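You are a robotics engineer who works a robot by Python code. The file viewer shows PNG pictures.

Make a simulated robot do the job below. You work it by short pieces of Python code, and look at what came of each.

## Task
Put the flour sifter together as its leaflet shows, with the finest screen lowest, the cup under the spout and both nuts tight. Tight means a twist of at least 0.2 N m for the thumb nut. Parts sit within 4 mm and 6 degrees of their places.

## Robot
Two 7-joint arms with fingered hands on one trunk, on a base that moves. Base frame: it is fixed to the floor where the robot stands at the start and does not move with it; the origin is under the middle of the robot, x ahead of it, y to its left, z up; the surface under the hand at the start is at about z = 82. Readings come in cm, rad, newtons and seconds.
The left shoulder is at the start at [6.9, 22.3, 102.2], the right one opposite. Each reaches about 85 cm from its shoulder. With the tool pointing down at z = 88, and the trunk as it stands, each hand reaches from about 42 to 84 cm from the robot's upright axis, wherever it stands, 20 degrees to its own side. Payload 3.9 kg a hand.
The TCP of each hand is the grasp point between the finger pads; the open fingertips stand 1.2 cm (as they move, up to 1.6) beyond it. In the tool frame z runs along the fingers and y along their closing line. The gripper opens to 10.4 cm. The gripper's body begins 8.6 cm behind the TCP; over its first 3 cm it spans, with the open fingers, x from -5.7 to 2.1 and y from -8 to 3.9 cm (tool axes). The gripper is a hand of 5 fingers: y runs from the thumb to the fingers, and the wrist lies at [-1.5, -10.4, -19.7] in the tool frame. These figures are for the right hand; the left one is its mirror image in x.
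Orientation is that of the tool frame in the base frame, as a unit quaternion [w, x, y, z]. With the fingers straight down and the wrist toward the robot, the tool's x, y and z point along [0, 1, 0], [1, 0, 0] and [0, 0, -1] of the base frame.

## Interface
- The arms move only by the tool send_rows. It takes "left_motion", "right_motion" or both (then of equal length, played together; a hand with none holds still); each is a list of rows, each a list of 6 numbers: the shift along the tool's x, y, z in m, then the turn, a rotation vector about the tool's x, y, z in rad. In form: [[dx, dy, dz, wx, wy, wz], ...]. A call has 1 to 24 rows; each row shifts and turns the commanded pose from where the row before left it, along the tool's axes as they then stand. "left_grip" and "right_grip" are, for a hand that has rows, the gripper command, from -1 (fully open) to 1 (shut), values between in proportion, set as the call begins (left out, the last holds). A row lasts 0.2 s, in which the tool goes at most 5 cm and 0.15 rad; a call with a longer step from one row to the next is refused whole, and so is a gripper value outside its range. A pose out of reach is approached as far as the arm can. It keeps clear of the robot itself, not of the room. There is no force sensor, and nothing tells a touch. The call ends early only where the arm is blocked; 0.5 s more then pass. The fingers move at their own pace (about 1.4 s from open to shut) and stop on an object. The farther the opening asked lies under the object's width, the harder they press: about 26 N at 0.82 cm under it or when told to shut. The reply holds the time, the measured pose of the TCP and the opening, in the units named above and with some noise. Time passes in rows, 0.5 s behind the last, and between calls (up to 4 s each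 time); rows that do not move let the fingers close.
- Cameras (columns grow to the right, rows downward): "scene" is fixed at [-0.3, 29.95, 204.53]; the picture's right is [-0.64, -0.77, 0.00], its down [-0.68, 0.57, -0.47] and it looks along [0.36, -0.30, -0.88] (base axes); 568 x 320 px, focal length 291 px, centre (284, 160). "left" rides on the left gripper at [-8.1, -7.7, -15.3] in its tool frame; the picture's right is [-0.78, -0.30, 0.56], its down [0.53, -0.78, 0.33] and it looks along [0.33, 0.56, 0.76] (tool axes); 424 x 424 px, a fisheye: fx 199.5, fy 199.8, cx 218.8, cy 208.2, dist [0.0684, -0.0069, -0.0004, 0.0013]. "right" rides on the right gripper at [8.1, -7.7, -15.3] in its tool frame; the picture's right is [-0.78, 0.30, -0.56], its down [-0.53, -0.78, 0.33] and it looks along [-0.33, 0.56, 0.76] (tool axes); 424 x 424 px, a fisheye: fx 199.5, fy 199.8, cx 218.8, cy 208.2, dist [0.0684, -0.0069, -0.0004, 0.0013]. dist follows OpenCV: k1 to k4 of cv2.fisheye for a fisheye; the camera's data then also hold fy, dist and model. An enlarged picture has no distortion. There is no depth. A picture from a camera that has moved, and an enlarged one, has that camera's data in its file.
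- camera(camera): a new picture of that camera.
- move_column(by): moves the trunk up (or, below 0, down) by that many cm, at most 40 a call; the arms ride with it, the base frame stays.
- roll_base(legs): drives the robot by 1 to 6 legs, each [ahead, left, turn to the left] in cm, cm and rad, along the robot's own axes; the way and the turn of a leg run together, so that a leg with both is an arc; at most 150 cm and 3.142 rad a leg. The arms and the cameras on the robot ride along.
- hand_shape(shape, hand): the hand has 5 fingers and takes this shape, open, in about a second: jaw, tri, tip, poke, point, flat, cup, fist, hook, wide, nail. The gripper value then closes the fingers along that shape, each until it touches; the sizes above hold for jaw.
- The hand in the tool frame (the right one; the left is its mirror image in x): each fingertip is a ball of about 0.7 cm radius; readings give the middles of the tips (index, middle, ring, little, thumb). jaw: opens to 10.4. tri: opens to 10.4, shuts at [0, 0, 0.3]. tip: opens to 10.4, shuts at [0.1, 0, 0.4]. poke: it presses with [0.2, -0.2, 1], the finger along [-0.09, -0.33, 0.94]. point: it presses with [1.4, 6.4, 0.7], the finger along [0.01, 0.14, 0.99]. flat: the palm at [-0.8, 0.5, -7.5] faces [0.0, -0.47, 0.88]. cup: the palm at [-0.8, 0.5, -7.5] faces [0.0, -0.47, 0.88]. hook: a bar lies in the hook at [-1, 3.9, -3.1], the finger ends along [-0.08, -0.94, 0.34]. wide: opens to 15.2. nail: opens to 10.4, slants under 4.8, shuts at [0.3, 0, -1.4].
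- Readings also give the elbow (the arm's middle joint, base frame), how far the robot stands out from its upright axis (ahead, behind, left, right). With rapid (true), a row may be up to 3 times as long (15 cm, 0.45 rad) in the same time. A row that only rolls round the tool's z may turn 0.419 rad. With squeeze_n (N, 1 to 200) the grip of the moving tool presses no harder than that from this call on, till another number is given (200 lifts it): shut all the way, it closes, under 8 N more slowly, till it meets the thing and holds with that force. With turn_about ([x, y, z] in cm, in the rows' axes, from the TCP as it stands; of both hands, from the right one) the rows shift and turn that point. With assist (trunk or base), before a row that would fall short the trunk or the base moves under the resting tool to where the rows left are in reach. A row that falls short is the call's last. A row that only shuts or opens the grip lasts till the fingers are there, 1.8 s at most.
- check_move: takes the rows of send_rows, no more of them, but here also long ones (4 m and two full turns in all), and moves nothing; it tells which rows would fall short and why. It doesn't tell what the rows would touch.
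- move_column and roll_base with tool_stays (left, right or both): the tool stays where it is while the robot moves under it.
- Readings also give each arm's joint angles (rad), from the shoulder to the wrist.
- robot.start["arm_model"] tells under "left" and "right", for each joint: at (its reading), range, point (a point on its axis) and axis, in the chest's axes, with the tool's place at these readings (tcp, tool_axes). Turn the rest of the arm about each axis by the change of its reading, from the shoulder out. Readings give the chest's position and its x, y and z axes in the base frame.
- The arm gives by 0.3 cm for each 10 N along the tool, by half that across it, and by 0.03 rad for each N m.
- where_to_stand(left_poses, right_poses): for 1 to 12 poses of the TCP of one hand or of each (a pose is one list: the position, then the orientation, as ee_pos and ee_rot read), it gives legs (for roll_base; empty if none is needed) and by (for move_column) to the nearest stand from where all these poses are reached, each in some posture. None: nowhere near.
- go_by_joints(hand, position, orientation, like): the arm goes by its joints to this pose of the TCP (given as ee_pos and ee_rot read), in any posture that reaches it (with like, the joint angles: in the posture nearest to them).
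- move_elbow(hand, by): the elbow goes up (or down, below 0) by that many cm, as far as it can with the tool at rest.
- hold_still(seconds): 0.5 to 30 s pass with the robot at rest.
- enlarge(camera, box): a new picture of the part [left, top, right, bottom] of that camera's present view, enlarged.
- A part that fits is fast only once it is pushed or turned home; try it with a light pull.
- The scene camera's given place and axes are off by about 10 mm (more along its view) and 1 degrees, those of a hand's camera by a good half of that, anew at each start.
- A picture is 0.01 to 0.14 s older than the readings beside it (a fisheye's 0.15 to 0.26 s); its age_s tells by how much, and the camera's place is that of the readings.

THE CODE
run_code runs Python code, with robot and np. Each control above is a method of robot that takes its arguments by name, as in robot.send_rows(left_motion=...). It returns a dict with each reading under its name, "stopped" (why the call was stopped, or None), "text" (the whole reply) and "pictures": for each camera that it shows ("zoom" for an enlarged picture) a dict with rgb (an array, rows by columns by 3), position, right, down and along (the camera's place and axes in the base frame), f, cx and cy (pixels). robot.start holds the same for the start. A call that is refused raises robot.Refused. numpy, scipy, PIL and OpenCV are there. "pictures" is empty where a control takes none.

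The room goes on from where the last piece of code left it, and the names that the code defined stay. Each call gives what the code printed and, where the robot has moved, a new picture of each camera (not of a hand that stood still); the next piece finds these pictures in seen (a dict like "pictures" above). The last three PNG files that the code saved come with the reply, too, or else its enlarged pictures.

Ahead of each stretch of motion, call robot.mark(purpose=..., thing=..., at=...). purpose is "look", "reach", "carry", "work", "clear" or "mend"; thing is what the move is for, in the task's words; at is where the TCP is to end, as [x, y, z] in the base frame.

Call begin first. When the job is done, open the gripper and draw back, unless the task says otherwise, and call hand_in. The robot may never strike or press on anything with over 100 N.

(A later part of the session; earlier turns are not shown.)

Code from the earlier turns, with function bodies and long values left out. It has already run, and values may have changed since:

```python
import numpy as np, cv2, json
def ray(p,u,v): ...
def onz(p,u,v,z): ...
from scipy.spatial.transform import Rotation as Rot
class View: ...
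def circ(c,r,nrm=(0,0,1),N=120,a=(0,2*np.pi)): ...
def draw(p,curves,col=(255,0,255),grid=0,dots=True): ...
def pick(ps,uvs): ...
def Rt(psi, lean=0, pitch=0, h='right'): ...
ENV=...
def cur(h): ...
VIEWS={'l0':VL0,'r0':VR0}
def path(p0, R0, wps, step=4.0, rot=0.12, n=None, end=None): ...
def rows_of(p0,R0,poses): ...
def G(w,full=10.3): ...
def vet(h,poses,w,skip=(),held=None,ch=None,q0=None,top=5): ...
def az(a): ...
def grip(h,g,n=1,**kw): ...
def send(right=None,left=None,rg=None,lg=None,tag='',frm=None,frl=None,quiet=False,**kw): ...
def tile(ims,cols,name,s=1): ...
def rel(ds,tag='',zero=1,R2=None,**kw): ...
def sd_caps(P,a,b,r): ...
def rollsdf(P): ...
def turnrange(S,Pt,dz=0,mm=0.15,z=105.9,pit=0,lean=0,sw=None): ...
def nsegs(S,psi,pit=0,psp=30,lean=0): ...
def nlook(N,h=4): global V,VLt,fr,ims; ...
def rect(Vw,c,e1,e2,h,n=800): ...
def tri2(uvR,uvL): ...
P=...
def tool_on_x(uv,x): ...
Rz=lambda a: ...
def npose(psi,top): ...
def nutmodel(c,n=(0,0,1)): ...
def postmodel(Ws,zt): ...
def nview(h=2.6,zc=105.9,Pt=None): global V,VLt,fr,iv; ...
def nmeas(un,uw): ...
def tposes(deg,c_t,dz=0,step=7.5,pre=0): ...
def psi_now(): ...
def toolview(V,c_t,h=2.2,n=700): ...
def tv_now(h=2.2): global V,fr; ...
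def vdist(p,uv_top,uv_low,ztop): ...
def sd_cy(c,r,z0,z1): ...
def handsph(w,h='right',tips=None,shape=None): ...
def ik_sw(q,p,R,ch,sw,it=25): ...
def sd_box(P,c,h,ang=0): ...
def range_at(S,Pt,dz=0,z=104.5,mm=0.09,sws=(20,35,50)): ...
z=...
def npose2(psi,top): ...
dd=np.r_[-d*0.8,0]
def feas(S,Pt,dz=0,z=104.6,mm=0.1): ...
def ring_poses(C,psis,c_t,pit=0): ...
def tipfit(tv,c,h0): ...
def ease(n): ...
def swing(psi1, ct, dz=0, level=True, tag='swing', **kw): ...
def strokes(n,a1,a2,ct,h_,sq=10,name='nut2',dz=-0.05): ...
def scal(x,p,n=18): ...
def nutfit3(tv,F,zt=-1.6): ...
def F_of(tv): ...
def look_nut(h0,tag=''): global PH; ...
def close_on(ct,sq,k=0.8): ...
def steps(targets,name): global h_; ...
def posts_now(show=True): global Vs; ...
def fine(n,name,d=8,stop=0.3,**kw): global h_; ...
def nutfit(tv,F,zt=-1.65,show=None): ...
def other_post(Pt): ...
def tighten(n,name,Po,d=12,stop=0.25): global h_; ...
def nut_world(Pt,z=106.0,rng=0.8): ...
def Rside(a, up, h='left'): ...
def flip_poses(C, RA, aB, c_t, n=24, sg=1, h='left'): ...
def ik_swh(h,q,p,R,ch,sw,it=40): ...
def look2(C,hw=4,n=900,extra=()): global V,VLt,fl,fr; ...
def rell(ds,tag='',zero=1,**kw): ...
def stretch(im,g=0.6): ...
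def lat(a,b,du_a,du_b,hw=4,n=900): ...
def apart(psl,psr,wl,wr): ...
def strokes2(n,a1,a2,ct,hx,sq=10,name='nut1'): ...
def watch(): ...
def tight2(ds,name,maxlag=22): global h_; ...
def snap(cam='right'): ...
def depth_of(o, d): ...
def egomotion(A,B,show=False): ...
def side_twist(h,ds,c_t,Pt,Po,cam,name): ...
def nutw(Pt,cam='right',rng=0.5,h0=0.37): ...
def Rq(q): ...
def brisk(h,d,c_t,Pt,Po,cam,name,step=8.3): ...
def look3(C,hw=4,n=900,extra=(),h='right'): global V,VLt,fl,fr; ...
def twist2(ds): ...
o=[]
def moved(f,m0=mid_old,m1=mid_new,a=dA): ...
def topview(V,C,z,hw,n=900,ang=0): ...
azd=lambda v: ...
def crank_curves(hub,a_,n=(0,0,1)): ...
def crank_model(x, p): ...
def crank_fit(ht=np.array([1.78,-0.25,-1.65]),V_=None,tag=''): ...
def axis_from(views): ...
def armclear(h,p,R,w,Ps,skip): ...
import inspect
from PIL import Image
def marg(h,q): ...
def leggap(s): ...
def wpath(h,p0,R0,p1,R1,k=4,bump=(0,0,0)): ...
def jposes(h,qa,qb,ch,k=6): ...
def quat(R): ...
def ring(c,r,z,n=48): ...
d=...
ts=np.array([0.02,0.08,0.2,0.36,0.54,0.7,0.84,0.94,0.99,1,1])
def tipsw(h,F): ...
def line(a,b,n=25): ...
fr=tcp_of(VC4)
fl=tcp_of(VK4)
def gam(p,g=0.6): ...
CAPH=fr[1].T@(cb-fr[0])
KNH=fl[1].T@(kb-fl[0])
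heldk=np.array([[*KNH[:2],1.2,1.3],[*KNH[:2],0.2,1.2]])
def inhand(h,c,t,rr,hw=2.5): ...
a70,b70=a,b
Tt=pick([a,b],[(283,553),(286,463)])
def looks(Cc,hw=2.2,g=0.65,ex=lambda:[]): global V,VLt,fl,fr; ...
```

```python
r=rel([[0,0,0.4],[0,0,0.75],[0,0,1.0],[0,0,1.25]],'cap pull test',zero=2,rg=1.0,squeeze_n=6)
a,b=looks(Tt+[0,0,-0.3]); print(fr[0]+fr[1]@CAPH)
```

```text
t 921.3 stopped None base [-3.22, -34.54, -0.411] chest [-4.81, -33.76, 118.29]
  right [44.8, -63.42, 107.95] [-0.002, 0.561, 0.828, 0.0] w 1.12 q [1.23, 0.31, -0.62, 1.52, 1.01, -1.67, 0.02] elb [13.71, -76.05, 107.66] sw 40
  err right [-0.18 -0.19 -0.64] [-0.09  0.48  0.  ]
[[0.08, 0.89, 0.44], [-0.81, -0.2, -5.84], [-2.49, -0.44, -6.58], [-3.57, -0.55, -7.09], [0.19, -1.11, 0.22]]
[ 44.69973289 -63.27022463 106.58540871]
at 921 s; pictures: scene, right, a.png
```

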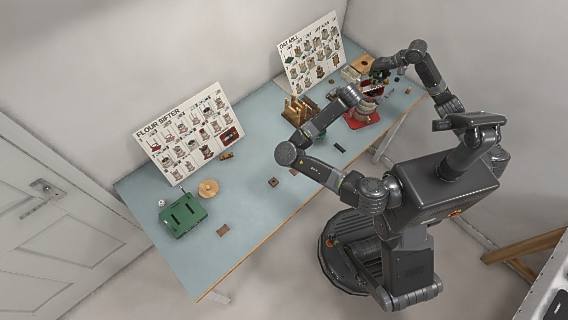

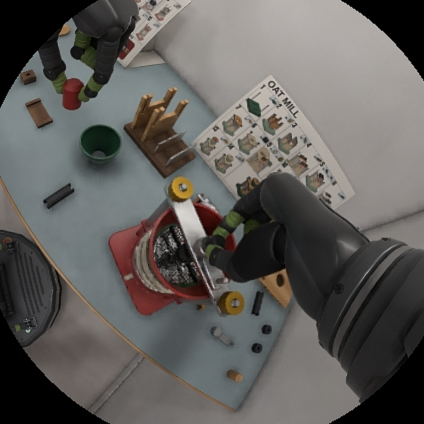

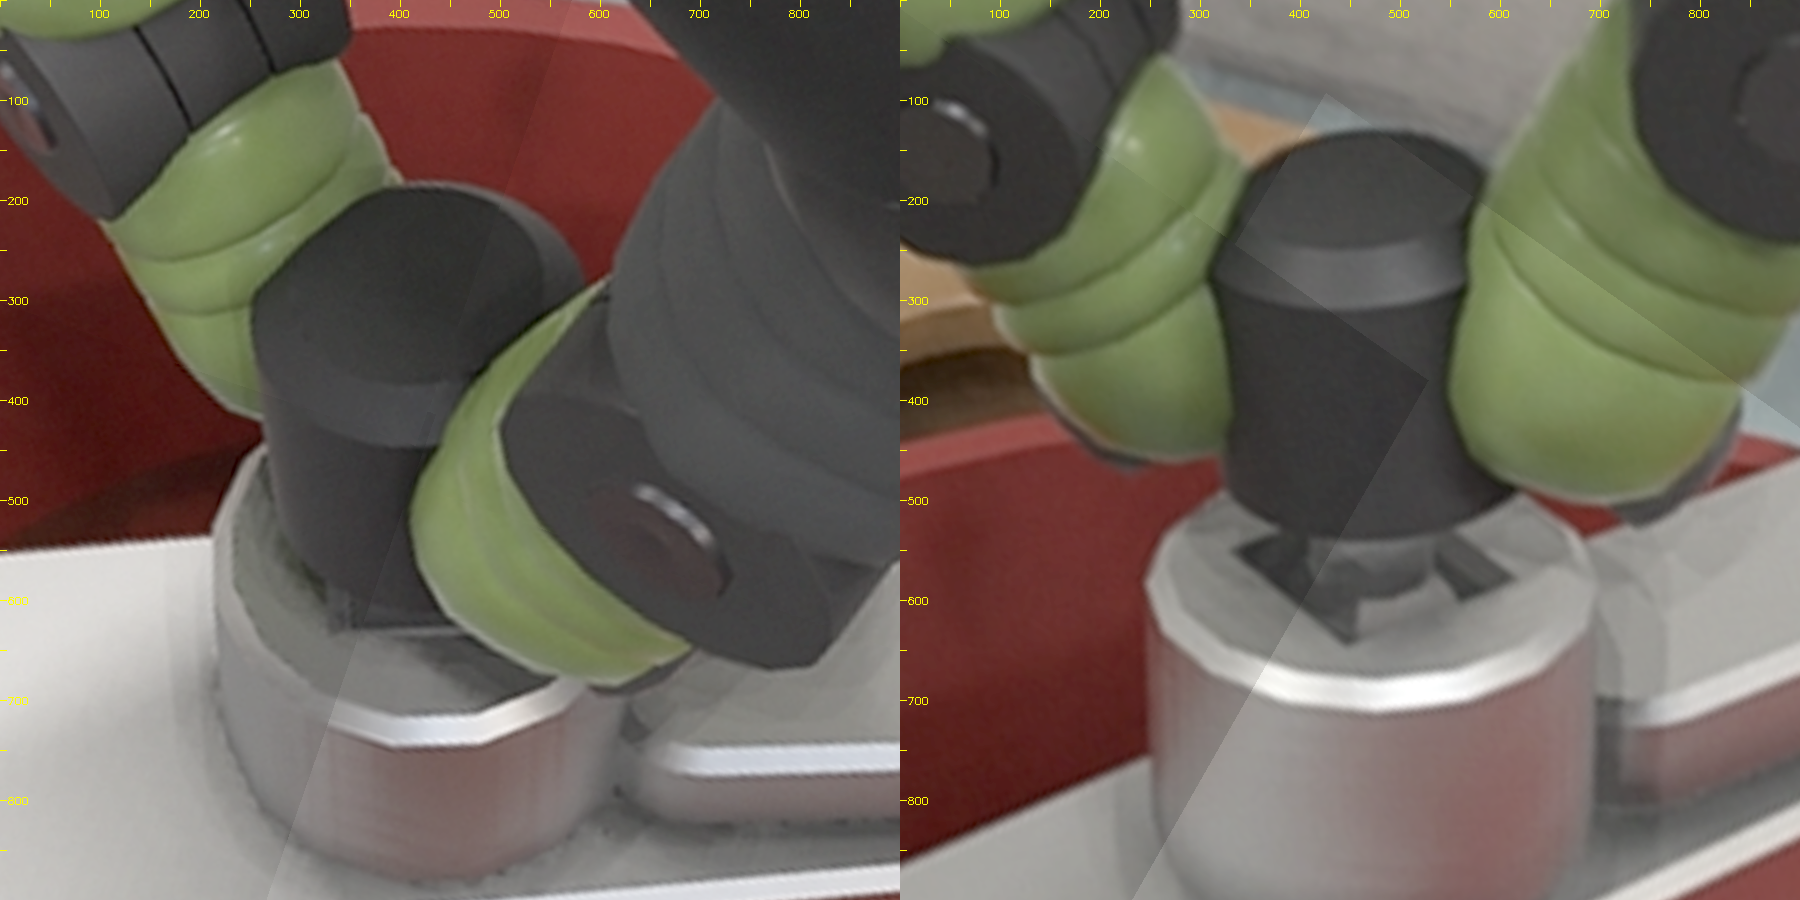

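```python
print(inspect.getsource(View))
r=robot.enlarge(camera='scene',box=[179,158,199,175]); z=r['pictures']['zoom']; print(z['rgb'].shape,z['f'])
o,d=ray(z,z['rgb'].shape[1]/2,z['rgb'].shape[0]/2)
ts=np.linspace(80,200,1200); P=o+d*ts[:,None]; dd=ENV['leaf1'](P); d2=ENV['leaf2'](P); print(P[dd.argmin()],dd.min(),P[d2.argmin()],d2.min())
Image.fromarray(z['rgb']).resize((1000,int(1000*z['rgb'].shape[0]/z['rgb'].shape[1])),Image.LANCZOS).save('z.png')
for k,v in VIEWS.items():
    try:
        t=v.tiles(); print(k,len(t),np.round(t[0]['position'],0),end=' | ')
    except Exception as e: print(k,'x',end=' | ')
```

```text
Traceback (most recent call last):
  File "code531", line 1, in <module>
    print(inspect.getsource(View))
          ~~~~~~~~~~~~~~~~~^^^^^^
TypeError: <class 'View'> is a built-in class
at 921 s; pictures: none, as the robot has not moved
```

```python
r=robot.enlarge(camera='scene',box=[179,158,199,175]); z=r['pictures']['zoom']; print(z['rgb'].shape,z['f'])
o,d=ray(z,z['rgb'].shape[1]/2,z['rgb'].shape[0]/2)
ts=np.linspace(80,200,1200); P=o+d*ts[:,None]; dd=ENV['leaf1'](P); d2=ENV['leaf2'](P); print(P[dd.argmin()],dd.min(),P[d2.argmin()],d2.min())
Image.fromarray(z['rgb']).resize((1000,int(1000*z['rgb'].shape[0]/z['rgb'].shape[1])),Image.LANCZOS).save('z.png')
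for k,v in VIEWS.items():
    try:
        t=v.tiles(); print(k,len(t),np.round(t[0]['position'],0),end=' | ')
    except Exception as e: print(k,'x',end=' | ')
```

```text
(320, 568, 3) 4649.4
[105.10271832  22.76456744  34.7105767 ] -10.235432560592258 [105.10271832  22.76456744  34.7105767 ] 66.36456743940775
l0 48 [ 42. -14. 126.] | r0 43 [ 28. -41. 129.] | r1 25 [ 39. -79. 129.] | l1 32 [ 52. -52. 126.] | s1 18 [  0.  30. 205.] | r2 21 [ 68. -87. 114.] | l2 3 [ 52. -52. 125.] | tmp 5 [ 34. -59. 124.] | r3 10 [ 74. -88. 102.] | r4 24 [ 33. -53. 132.] | l3 26 [ 45.  29. 129.] | s2 3 [  0.  30. 205.] | tmpl 5 [ 30. -41. 124.] | r5 32 [ 51.  -5. 116.] | l5 18 [ 45.  29. 128.] | r6 34 [ 44. -10. 116.] | r7 19 [ 37. -53. 124.] | r8 5 [ 36.  -5. 116.] | l8 7 [ 28.  21. 128.] | l10 16 [ 24.  56. 128.] | r10 26 [ 62.  -5. 128.] | r11 13 [ 87. -29. 109.] | tmps 7 [  0.  30. 205.] | r_top 7 [ 40. -49. 130.] | r12 9 [ 59. -19. 130.] | r13 7 [ 76. -17. 105.] | r14 5 [ 76. -17. 101.] | r15 5 [ 76. -16. 101.] | r16 7 [ 42. -49. 130.] | l16 2 [ 31.  27. 129.] | r17 10 [ 54. -14. 103.] | r18 10 [ 54. -13. 100.] | r19 10 [ 54. -14. 100.] | l20 16 [ 31.  27. 128.] | s3 9 [  0.  30. 205.] | l21 7 [ 31.  27. 140.] | r22 16 [ 56.  29. 126.] | r23 10 [ 73.  51. 105.] | l23 5 [  3.  78. 140.] | r24 10 [ 73.  51. 101.] | l24 2 [  3.  78. 140.] | r25 10 [ 73.  51. 101.] | r26 5 [ 41. -49. 130.] | r27 10 [ 55.  16. 105.] | r28 10 [ 55.  16. 101.] | r29 10 [ 55.  16. 101.] | r30 9 [ 41. -47. 128.] | r31 10 [ 46.  -2. 100.] | r32 10 [46. -2. 95.] | r33 10 [ 29. -48. 119.] | r34 10 [ 38. -78. 106.] | r35 10 [ 37. -78. 101.] | r36 7 [ 41. -47. 128.] | r37 13 [ 48.  31. 128.] | r38 7 [ 28.  33. 105.] | r39 16 [ 28.  33. 101.] | r40 7 [ 28.  33. 101.] | r41 9 [ 41. -47. 130.] | l41 5 [ 31.  27. 141.]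 | s41 10 [  0.  30. 205.] | r42 13 [ 59.   2. 130.] | r43 14 [ 32.  14. 108.] | r44 9 [ 36. -40. 128.] | l44 4 [ 31.  27. 141.] | r45 7 [ 31. -14. 102.] | l45 2 [ 31.  27. 140.] | l46 2 [ 31.  27. 141.] | r46 10 [ 35. -44. 128.] | r47 10 [ 39. -46. 120.] | s47 5 [  0.  30. 205.] | l47 2 [ 32.  27. 141.] | r48 5 [ 59. -73. 127.] | l48 2 [ 30. -12. 143.] | tmpb 4 [ 44. -58. 120.] | tmpa 4 [ 45. -58. 120.] | tmp2 2 [ 25. -74. 114.] | l49 5 [ 25.   1. 143.] | s49 3 [  0.  30. 205.] | r49 24 [ 40. -58. 122.] | s50 3 [  0.  30. 205.] | l50 5 [ 25.   1. 144.] | r60 3 [ 25. -74. 114.] | l60 5 [ 40. -22. 117.] | r61 5 [ 40. -54. 127.] | lk1 5 [ 39.  31. 108.] | rc1 3 [ 53. -30. 127.] | rc2 21 [ 64. -42. 109.] | rc3 5 [ 64. -42.  99.] | lk3 5 [41. 32. 99.] | rc4 5 [ 64. -42.  99.] | lk4 5 [40. 32. 99.] | r70 5 [ 39. -54. 130.] | l70 5 [ 30. -41. 124.] |
at 921 s; pictures: z.png
```

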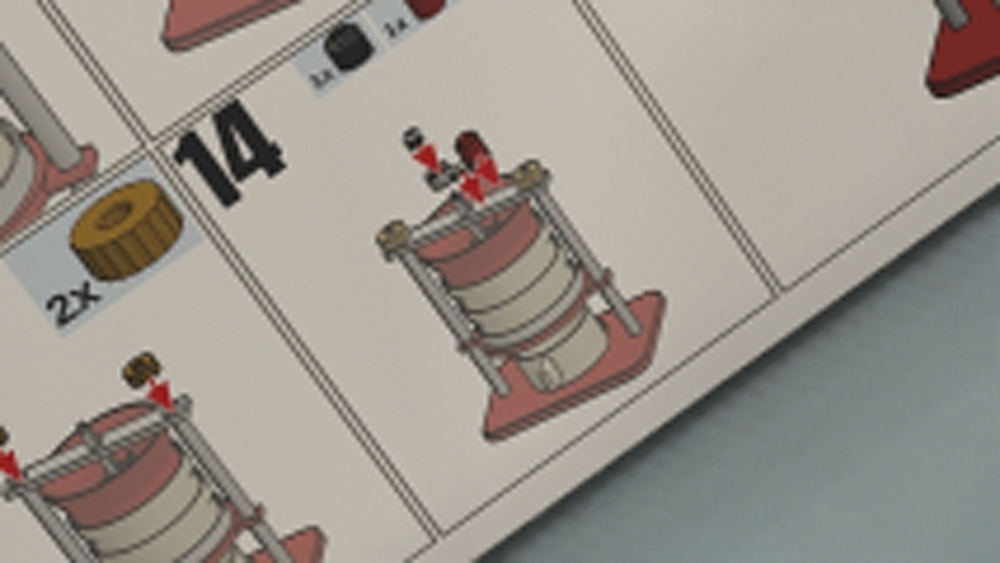

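```python
r=rel([[0,0,-0.3],[0,0,-0.6]],'cap reseat',zero=0)
r=grip('right',G(2.7),squeeze_n=10)
r=rel([[0,0,0.6],[0,0,1.4],[0,0,2.0]],'rise over cap',zero=2)
a,b=looks(Tt+[0,0,0.2]); print(fr[0])
```

```text
t 922.2 stopped None base [-3.22, -34.54, -0.411] chest [-4.81, -33.76, 118.29]
  right [44.81, -63.18, 107.35] [-0.001, 0.561, 0.828, -0.001] w 0.98 q [1.22, 0.32, -0.62, 1.53, 1.01, -1.66, 0.02] elb [13.3, -76.06, 108.04] sw 40
  err right [ 0.01  0.24 -0.  ] [-0.16 -0.03  0.  ]
[[0.03, 0.88, 0.27], [-0.81, -0.2, -5.84], [-2.49, -0.44, -6.58], [-3.57, -0.55, -7.09], [0.02, -1.07, 0.22]]
grip t 923.8 None w 2.76 [[0.01, 2.0, 0.42], [-0.89, -0.41, -4.81], [-2.55, -0.72, -5.67], [-3.55, -0.77, -6.21], [-0.01, -2.14, 0.28]]
t 924.9 stopped None base [-3.22, -34.54, -0.411] chest [-4.81, -33.76, 118.29]
  right [44.79, -63.3, 109.42] [-0.002, 0.561, 0.828, 0.0] w 2.78 q [1.26, 0.31, -0.61, 1.51, 1.02, -1.69, 0.02] elb [14.13, -75.95, 109.07] sw 40
  err right [ 0.   -0.09  0.07] [0. 0. 0.]
[[0.01, 2.06, 0.37], [-0.89, -0.41, -4.81], [-2.55, -0.72, -5.67], [-3.55, -0.77, -6.21], [-0.01, -2.14, 0.28]]
[ 44.85467171 -63.2700868  109.51337254]
at 925 s; pictures: scene, right, a.png
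```

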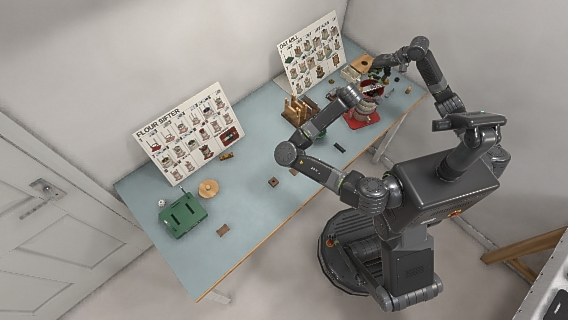

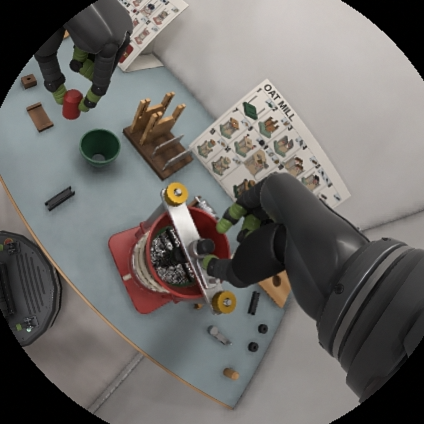

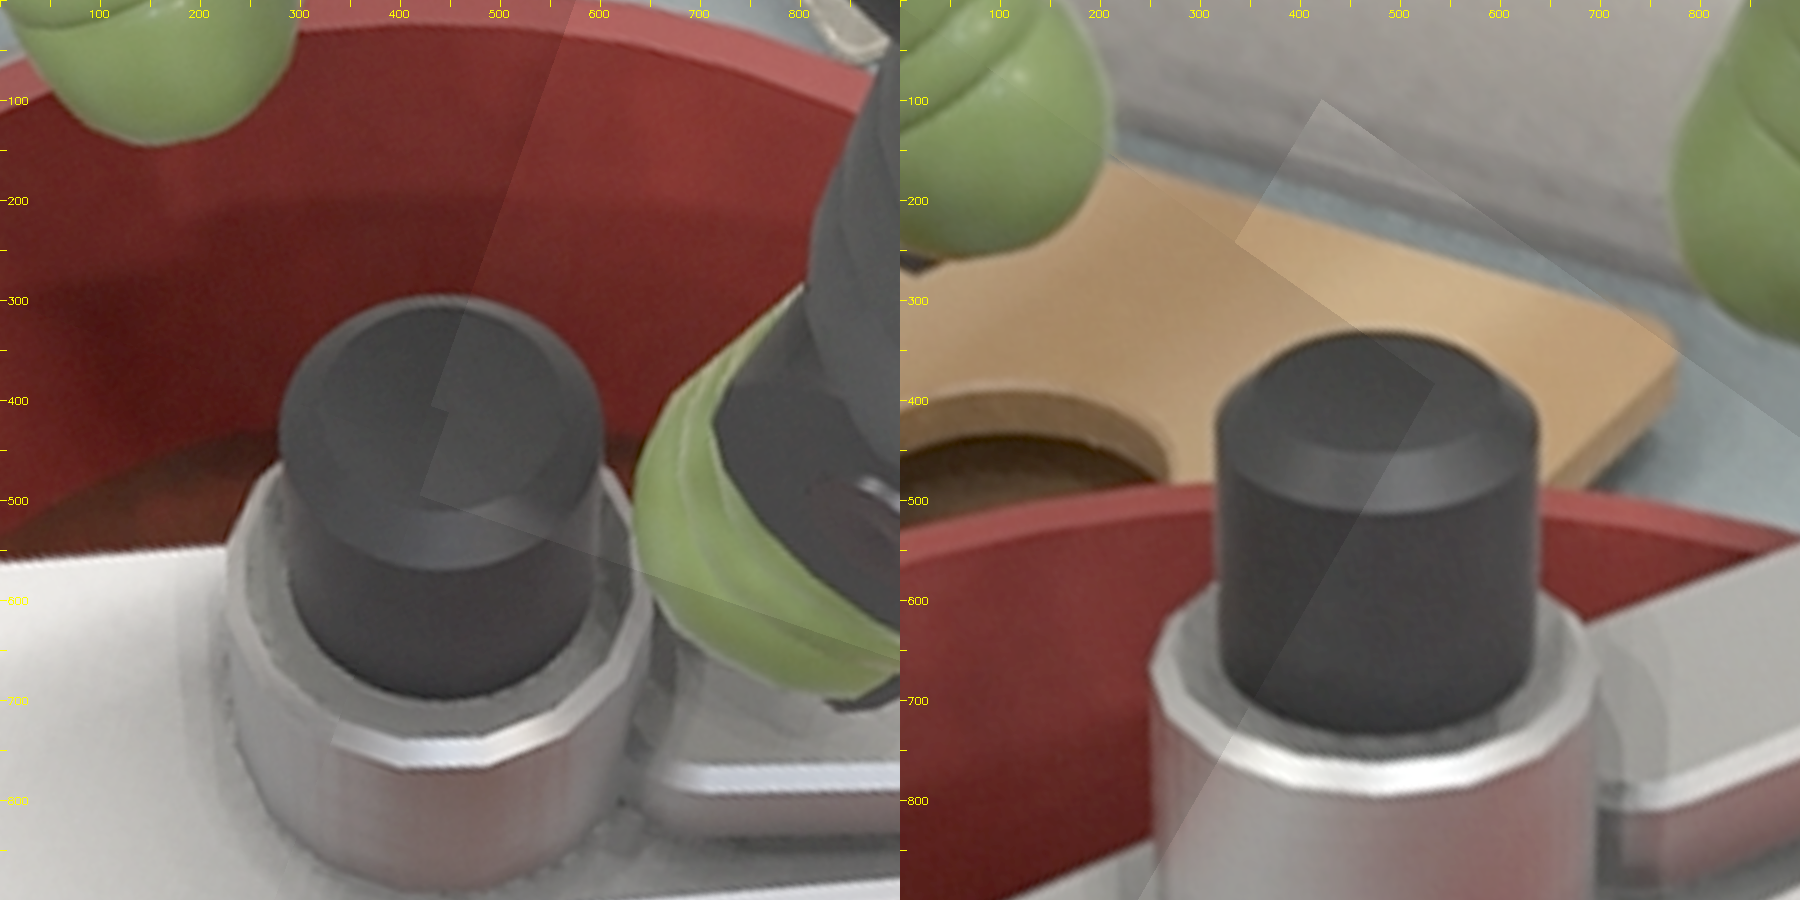

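```python
z_before=cur('right')[0][2]
r=rel([[0,0,-0.05],[0,0,-0.15],[0,0,-0.3],[0,0,-0.55],[0,0,-0.9],[0,0,-1.3],[0,0,-1.65],[0,0,-1.9]],'press cap top',zero=2,rg=1.0,squeeze_n=14)
a,b=looks(Tt+[0,0,0.2]); print(fr[0],z_before-1.9)
```

```text
t 927.7 stopped None base [-3.22, -34.54, -0.411] chest [-4.99, -33.86, 118.26]
  right [44.87, -63.08, 108.63] [0.004, 0.561, 0.828, 0.003] w 0.0 q [1.24, 0.31, -0.61, 1.52, 1.01, -1.67, 0.02] elb [13.99, -76.05, 108.48] sw 40
  err right [0.08 0.22 1.11] [-0.1  -0.76 -0.  ]
[[0.12, 0.15, 0.28], [-0.9, -0.31, -5.24], [-2.5, -0.58, -6.07], [-3.57, -0.72, -6.68], [-0.21, -0.69, 0.27]]
[ 44.90273812 -63.06683346 108.7716733 ] 107.52
at 928 s; pictures: scene, right, a.png
```

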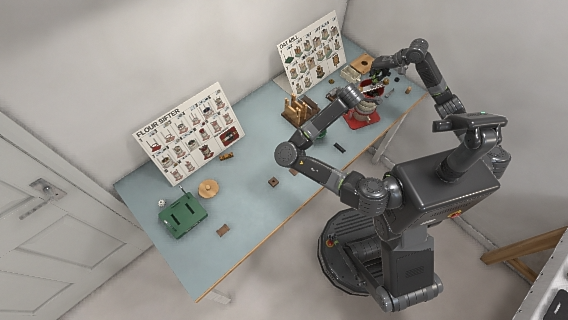

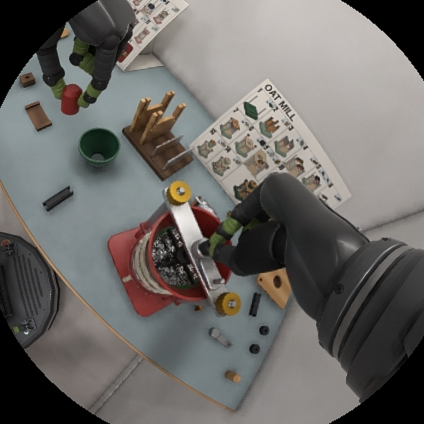

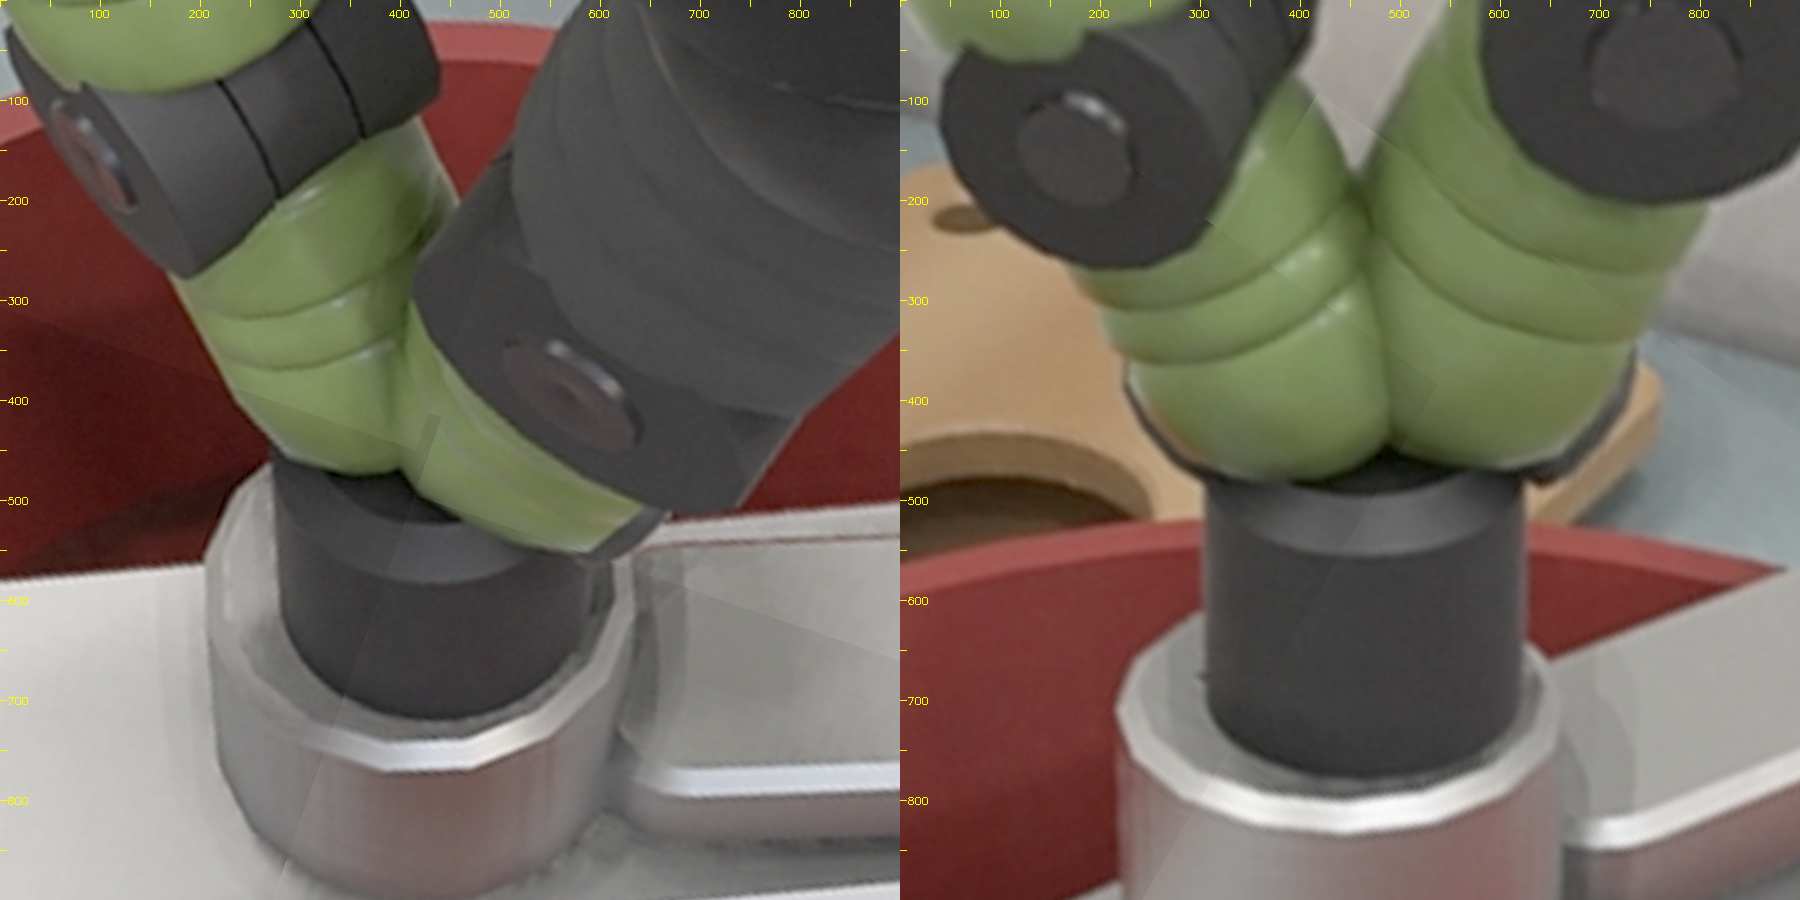

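```python
ENV['cap']=sd_cy((44.76,-63.25),0.8,106.1,107.65)
pR,RR_=cur('right'); pRc=pR+[0,0,-1.15]; pL,RL_=cur('left')
Pn=onz(b70,613,342,106.8); print(Pn)
Rl=Rt(-45); tgl=Pn+[0,0,0.7]-Rl@KNH
psr=path(pRc,RR_,[(pRc+[0,0,2.5],RR_),(pRc+[-0.5,-4,5],RR_),(pRc+[-2,-13,3.5],RR_),(np.array([41,-85,104.]),Rt(25))],step=3.2)
psl=path(pL,RL_,[(pL+[0,-2,3],RL_),(pL+[0.5,-12,4.5],Rt(-47)),(tgl+[0,0,2.6],Rl),(tgl,Rl)],step=2.8)
psl=[(pL,RL_)]*3+psl; psl+=psl[-1:]*2; psr+=psr[-1:]*(len(psl)-len(psr))
vet('right',psr[1:],4,skip=(),top=5); vet('left',psl,1.7,skip=('crank',),held=heldk,top=6)
print([round(apart([x],[y],1.7,4),1) for x,y in zip(psl,psr)])
print(robot.check_move(left_motion=rows_of(pL,RL_,psl).tolist(),right_motion=rows_of(pRc,RR_,psr).tolist())['text'])
print(np.round([p for p,_ in psl],1))
```

```text
[ 43.56479584 -67.05850597 106.8       ]
  rows 17 margin 0.29 (row 1 j6) dq 0.09 q [1.2, 0.58, -0.46, 1.13, 1.19, -1.6, -0.6] sw 37 elb [7.0, -82.0, 109.0] [(2.5, 'cap', 'index', 0), (3.1, 'shaft', 'thumb', 0), (3.6, 'crank', 'thumb', 0), (4.9, 'postR', 'thumb', 2), (5.0, 'bar', 'index', 0)]
  rows 18 margin 0.23 (row 6 j6) dq 0.15 q [1.54, -0.06, -1.07, 1.19, 0.85, -1.54, 0.71] sw 63 elb [36.0, -31.0, 117.0] [(1.6, 'nutR', 'held', 15), (2.0, 'cap', 'held', 15), (2.0, 'shaft', 'held', 15), (2.2, 'postR', 'held', 15), (2.7, 'bar', 'held', 15), (3.7, 'hopper', 'held', 15)]
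[np.float64(13.4), np.float64(13.7), np.float64(16.8), np.float64(19.0), np.float64(20.7), np.float64(21.4), np.float64(21.4), np.float64(21.2), np.float64(21.1), np.float64(20.2), np.float64(17.9), np.float64(14.7), np.float64(12.4), np.float64(11.2), np.float64(10.5), np.float64(10.0), np.float64(10.0), np.float64(10.0)]
every row is in reach
left fingertips at the last pose, as now bent (base frame): [[44.4, -68.4, 109.4], [44.2, -66.7, 115.7], [45.2, -65.4, 116.3], [45.8, -64.6, 116.9], [42.6, -66.4, 109.5]]
right fingertips at the last pose, as now bent (base frame): [[41.0, -84.9, 103.7], [41.1, -86.1, 109.2], [41.5, -87.7, 110.0], [41.9, -88.7, 110.6], [40.4, -85.6, 103.7]]
[[ 41.8 -41.3 108.2]
 [ 41.8 -41.3 108.2]
 [ 41.8 -41.3 108.2]
 [ 41.8 -41.7 109.2]
 [ 41.8 -42.9 111. ]
 [ 41.8 -44.9 111.8]
 [ 41.9 -47.6 112.3]
 [ 42.1 -50.5 112.6]
 [ 42.3 -53.3 112.7]
 [ 42.5 -56.5 112.7]
 [ 42.9 -60.  112.7]
 [ 43.3 -63.4 112.6]
 [ 43.6 -65.9 112.5]
 [ 43.7 -67.1 112.3]
 [ 43.7 -67.1 110.9]
 [ 43.7 -67.1 109.7]
 [ 43.7 -67.1 109.7]
 [ 43.7 -67.1 109.7]]
at 928 s; pictures: scene
```

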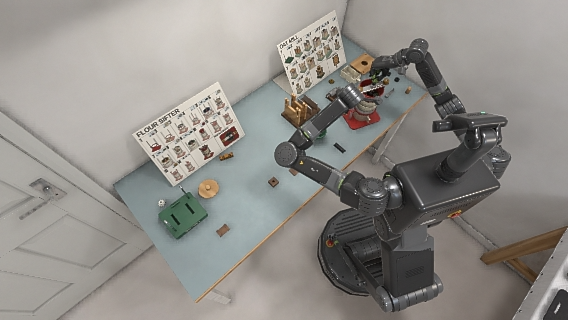

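```python
robot.mark(purpose='clear',thing='cap',at=[41,-85,104])
r=send(right=psr[:3],frm=(pRc,RR_),tag='off cap')
robot.mark(purpose='carry',thing='knob',at=(tgl+[0,0,-2.25]).tolist())
r=send(right=psr[3:],left=psl[3:],frm=psr[2],frl=(pL,RL_),rg=G(6.0),tag='knob to hover'); print(r['left_fingertips'])
a,b=looks(Pn+[0,0,0.8],2.8); print(fl[0]+fl[1]@KNH,a['right'],b['right'])
```

```text
t 929.0 stopped None base [-3.22, -34.54, -0.411] chest [-4.66, -33.88, 118.22]
  right [44.55, -66.29, 112.49] [-0.002, 0.561, 0.828, -0.001] w 0.0 q [1.33, 0.33, -0.57, 1.44, 1.07, -1.73, -0.04] elb [14.07, -76.59, 111.52] sw 39
  err right [ 0.06 -0.07  0.14] [0.01 0.83 0.  ]
t 932.7 stopped None base [-3.22, -34.54, -0.411] chest [-4.87, -34.04, 118.41]
  right [40.94, -84.91, 104.06] [-0.007, 0.538, 0.843, -0.002] w 6.26 q [1.21, 0.58, -0.46, 1.15, 1.19, -1.63, -0.58] elb [7.42, -82.28, 108.97] sw 37
  left [43.61, -67.6, 109.69] [-0.001, 0.925, 0.379, 0.002] w 1.43 q [1.64, -0.02, -1.23, 1.21, 1.01, -1.44, 0.78] elb [36.26, -30.17, 119.78] sw 75
  err right [-0.06  0.09  0.06] [ 0.24  0.8  -0.09]
  err left [-0.1  -0.45 -0.02] [ 0.19 -0.17 -0.44]
[[-0.14, 1.22, 0.41], [0.94, -0.25, -5.94], [2.56, -0.37, -6.47], [3.6, -0.48, -7.07], [-0.14, -1.59, 0.24]]
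[ 43.5839953  -67.45480499 107.49134827] [ 0.721196   -0.69273107  0.        ] [ 0.0580444 -0.998314   0.       ]
at 933 s; pictures: scene, right, left, a.png
```

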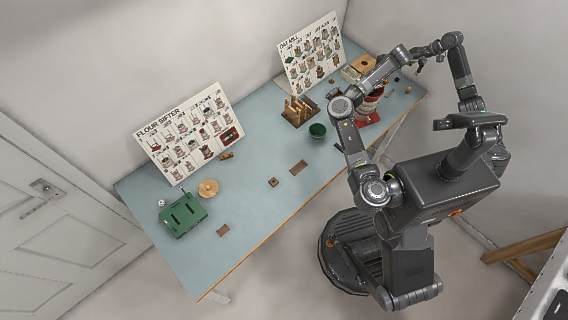

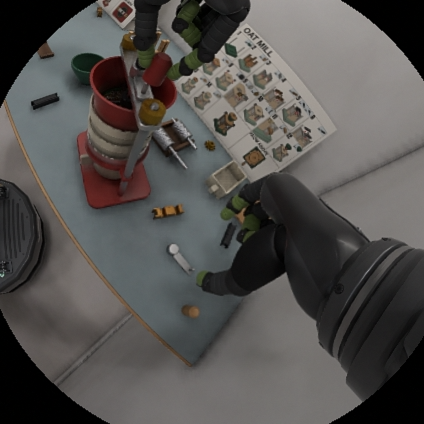

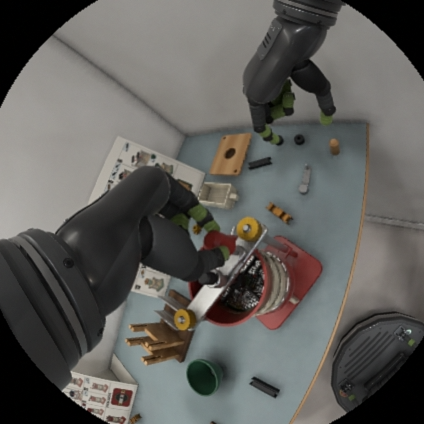

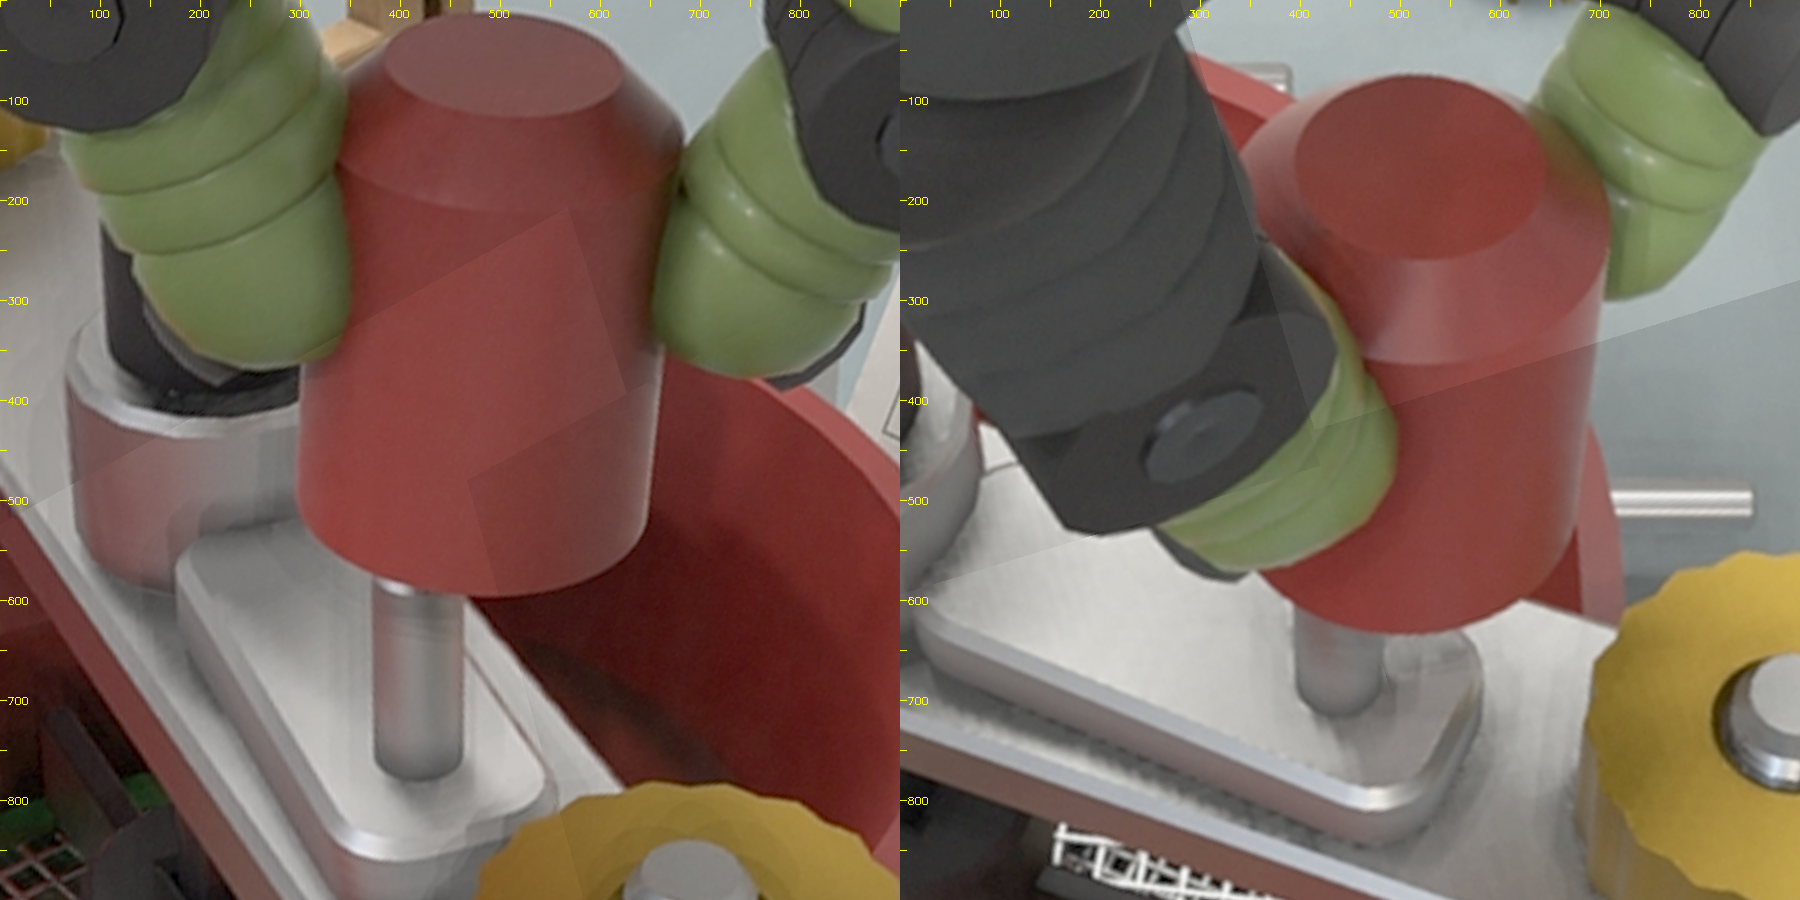

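```python
kbw=pick([a,b],[(472,503),(512,497)]); ktw=pick([a,b],[(504,66),(520,167)]); pbw=pick([a,b],[(418,754),(439,681)])
nk=(ktw-kbw)/np.linalg.norm(ktw-kbw); print(nk,np.linalg.norm(ktw-kbw),np.degrees(np.arccos(nk[2])))
tile([draw(gam(p_,0.65),[circ(kbw,1.08,nk,N=60),circ(ktw,0.7,nk,N=40),circ(pbw,0.29,N=24),circ(pbw+[0,0,1.47],0.29,N=24)],col=(0,255,0),grid=50) for p_ in (a,b)],2,'a.png')
print(pbw+[0,0,1.56]-kbw)
```

```text
[ 43.34 -67.46 107.49] [0.02 0.02]
[ 43.6  -67.45 110.4 ] [0.02 0.02]
[ 43.29 -67.01 105.31] [0.03 0.03]
[0.08890649 0.0043146  0.99603063] 2.9185341877789965 5.106720159301945
[-0.05163419  0.45393176 -0.62289797]
at 933 s; pictures: a.png
```

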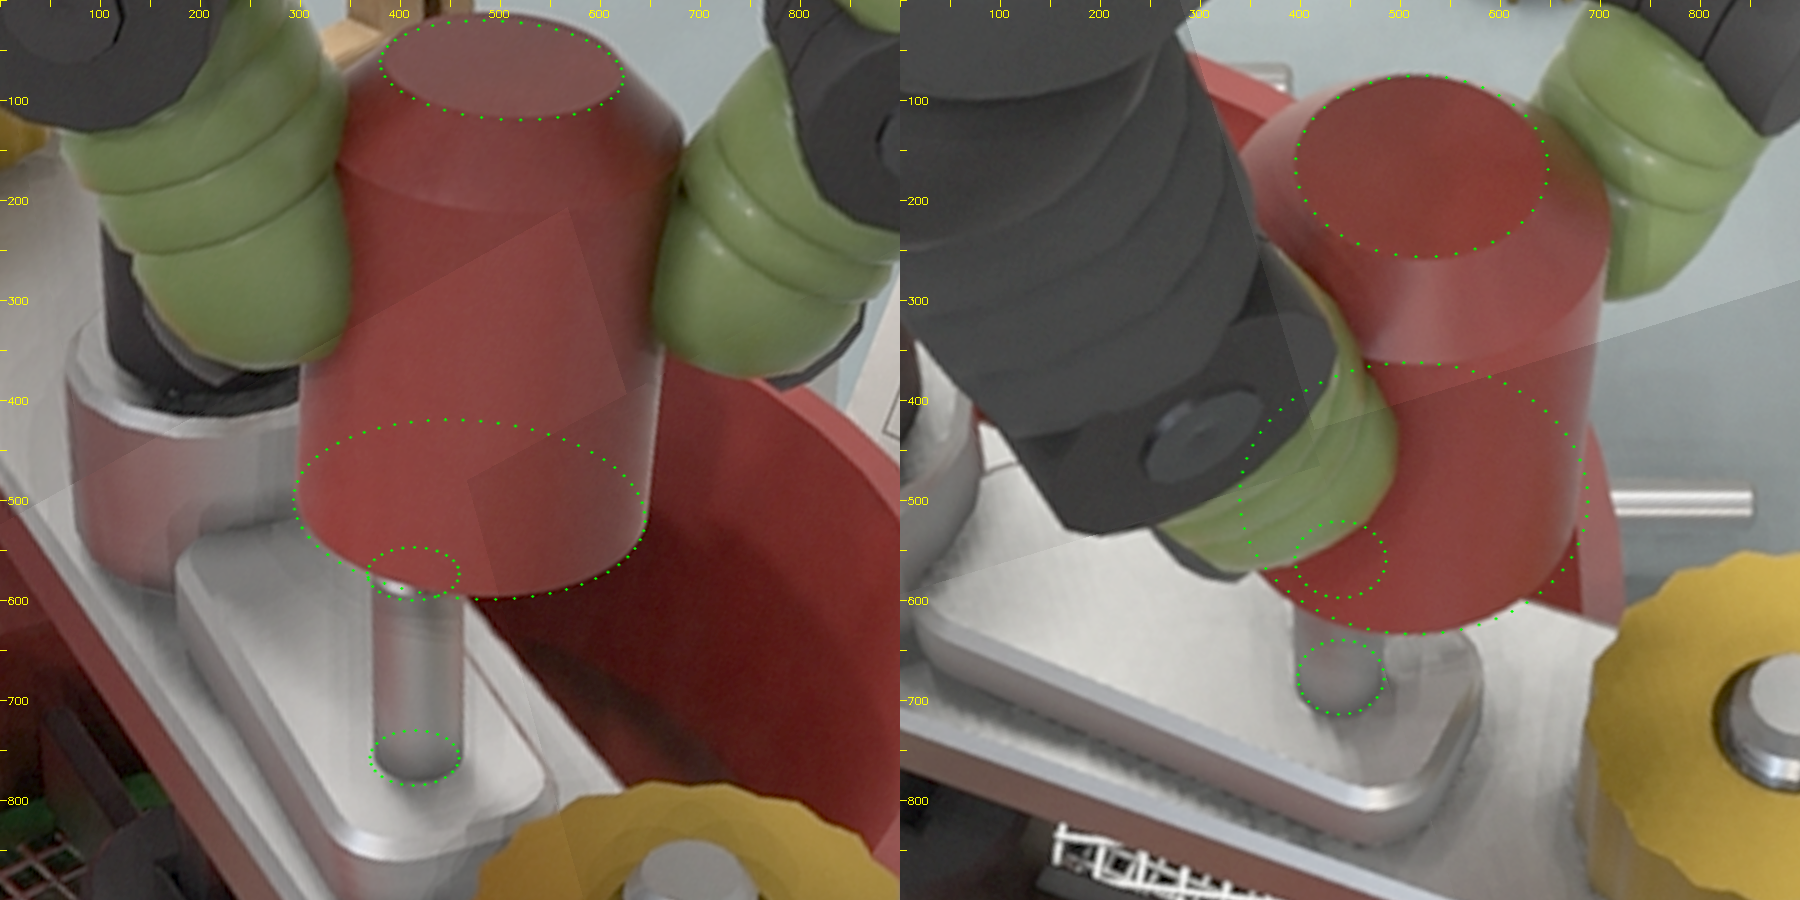

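```python
pL,RL_=cur('left'); ax=np.cross(nk,[0,0,1]); ang=np.arcsin(np.linalg.norm(ax))*0.95; ax/=np.linalg.norm(ax)
off=kbw-fl[0]; d=np.array([-0.04,0.45,-0.3]); ps=[]
for t in (0.35,0.75,1,1,1):
    Q=Rot.from_rotvec(ax*ang*t).as_matrix(); ps.append((pL+off+d*t-Q@off,Q@RL_))
vet('left',ps,1.7,skip=('crank',),held=heldk,top=4)
r=send(left=ps,frl=(pL,RL_),tag='knob align')
a,b=looks(Pn+[-0.2,0,0.6],2.8)
```

```text
rows 5 margin 0.38 (row 0 j2) dq 0.04 q [1.64, -0.0, -1.28, 1.28, 0.94, -1.44, 0.82] sw 77 elb [37.0, -30.0, 120.0] [(1.3, 'nutR', 'held', 1), (1.9, 'postR', 'held', 0), (2.0, 'cap', 'held', 2), (2.0, 'shaft', 'held', 2)]
t 933.8 stopped None base [-3.22, -34.54, -0.411] chest [-4.87, -34.04, 118.41]
  left [43.45, -67.19, 109.38] [0.011, 0.924, 0.381, 0.039] w 1.43 q [1.64, 0.0, -1.27, 1.29, 0.95, -1.45, 0.82] elb [36.74, -29.7, 120.09] sw 77
  err left [ 0.07 -0.03 -0.03] [0.09 0.4  0.25]
at 934 s; pictures: scene, left, a.png
```

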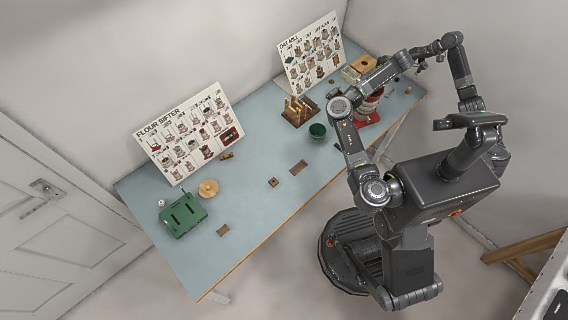

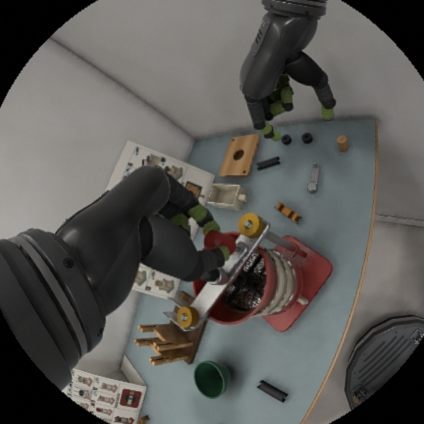

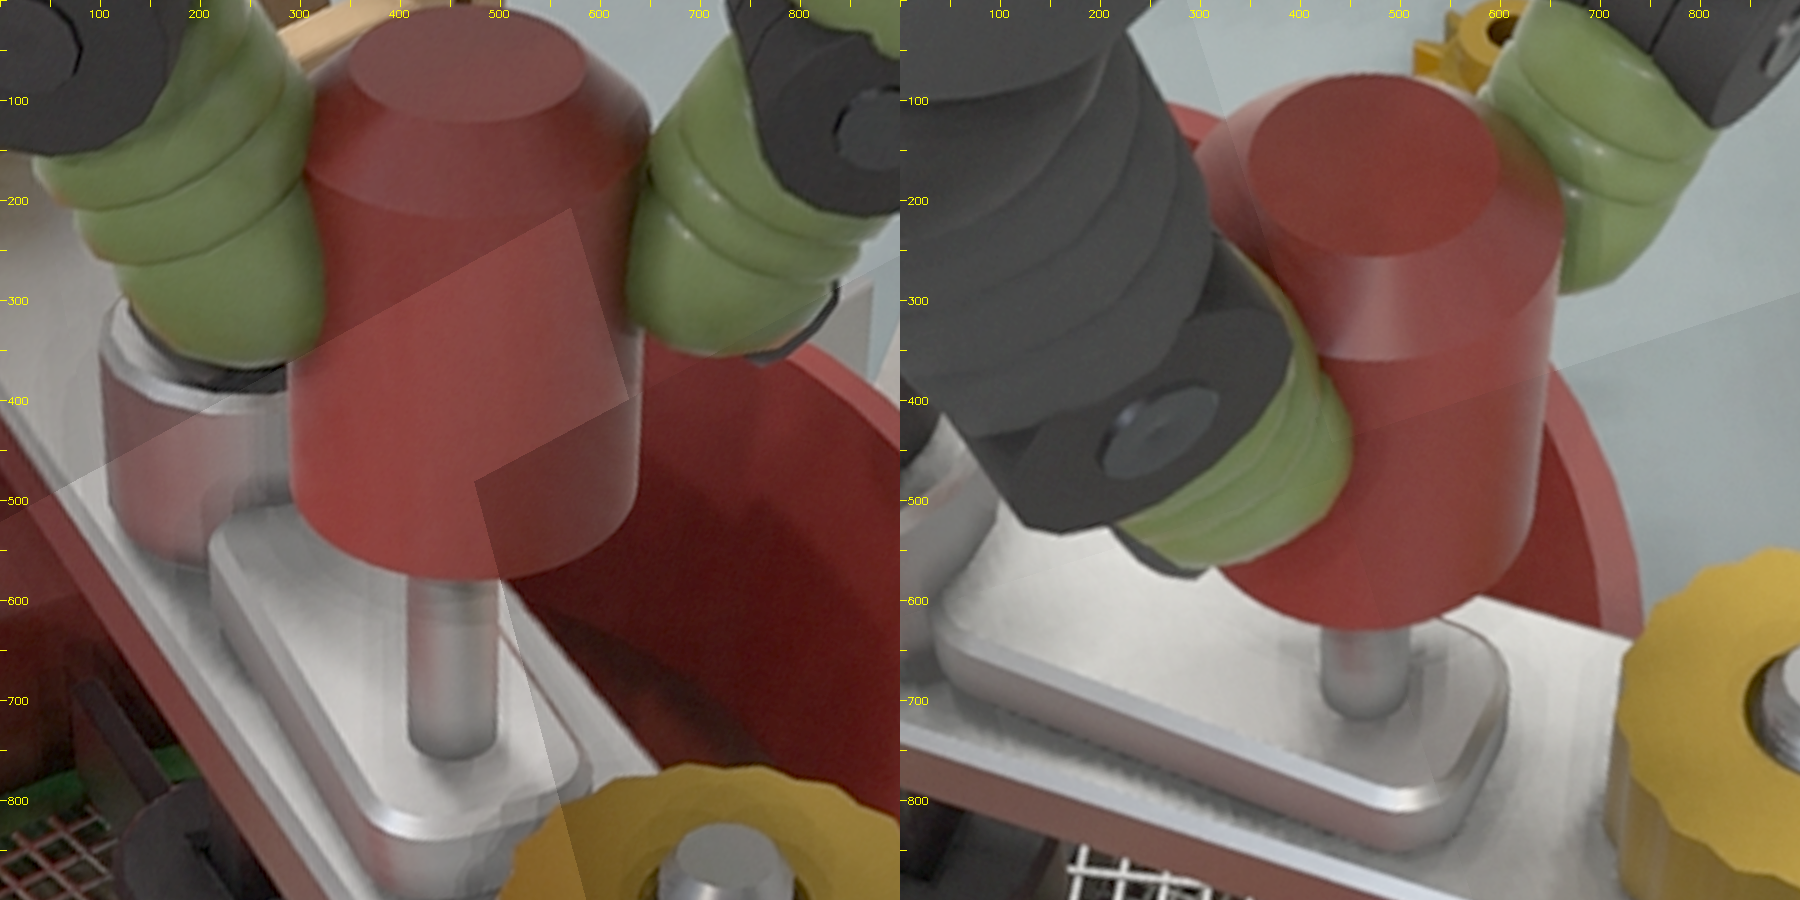

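```python
kbw=pick([a,b],[(465,484),(469,494)]); pbw=pick([a,b],[(452,734),(465,686)]); d=pbw+[0,0,1.56]-kbw; print(d)
r=rell([[d[0],d[1],-0.15],[d[0],d[1],-0.5],[d[0],d[1],-0.85]],'knob enter',zero=2)
a,b=looks(Pn+[-0.2,0,0.2],2.8)
```

```text
[ 43.29 -67.2  107.18] [0.08 0.08]
[ 43.18 -67.18 105.25] [0.09 0.09]
[-0.10758713  0.01367572 -0.37231087]
t 934.9 stopped None base [-3.22, -34.54, -0.411] chest [-4.87, -34.02, 118.41]
  left [43.44, -67.08, 108.59] [0.014, 0.924, 0.38, 0.04] w 1.55 q [1.62, 0.01, -1.28, 1.31, 0.93, -1.44, 0.84] elb [37.09, -29.47, 119.39] sw 77
  err left [0.1  0.1  0.06] [-0.27 -0.24 -0.12]
[[-0.14, 1.22, 0.41], [0.94, -0.25, -5.94], [2.56, -0.37, -6.47], [3.6, -0.48, -7.07], [0.02, -1.55, 0.19]]
at 935 s; pictures: scene, left, a.png
```

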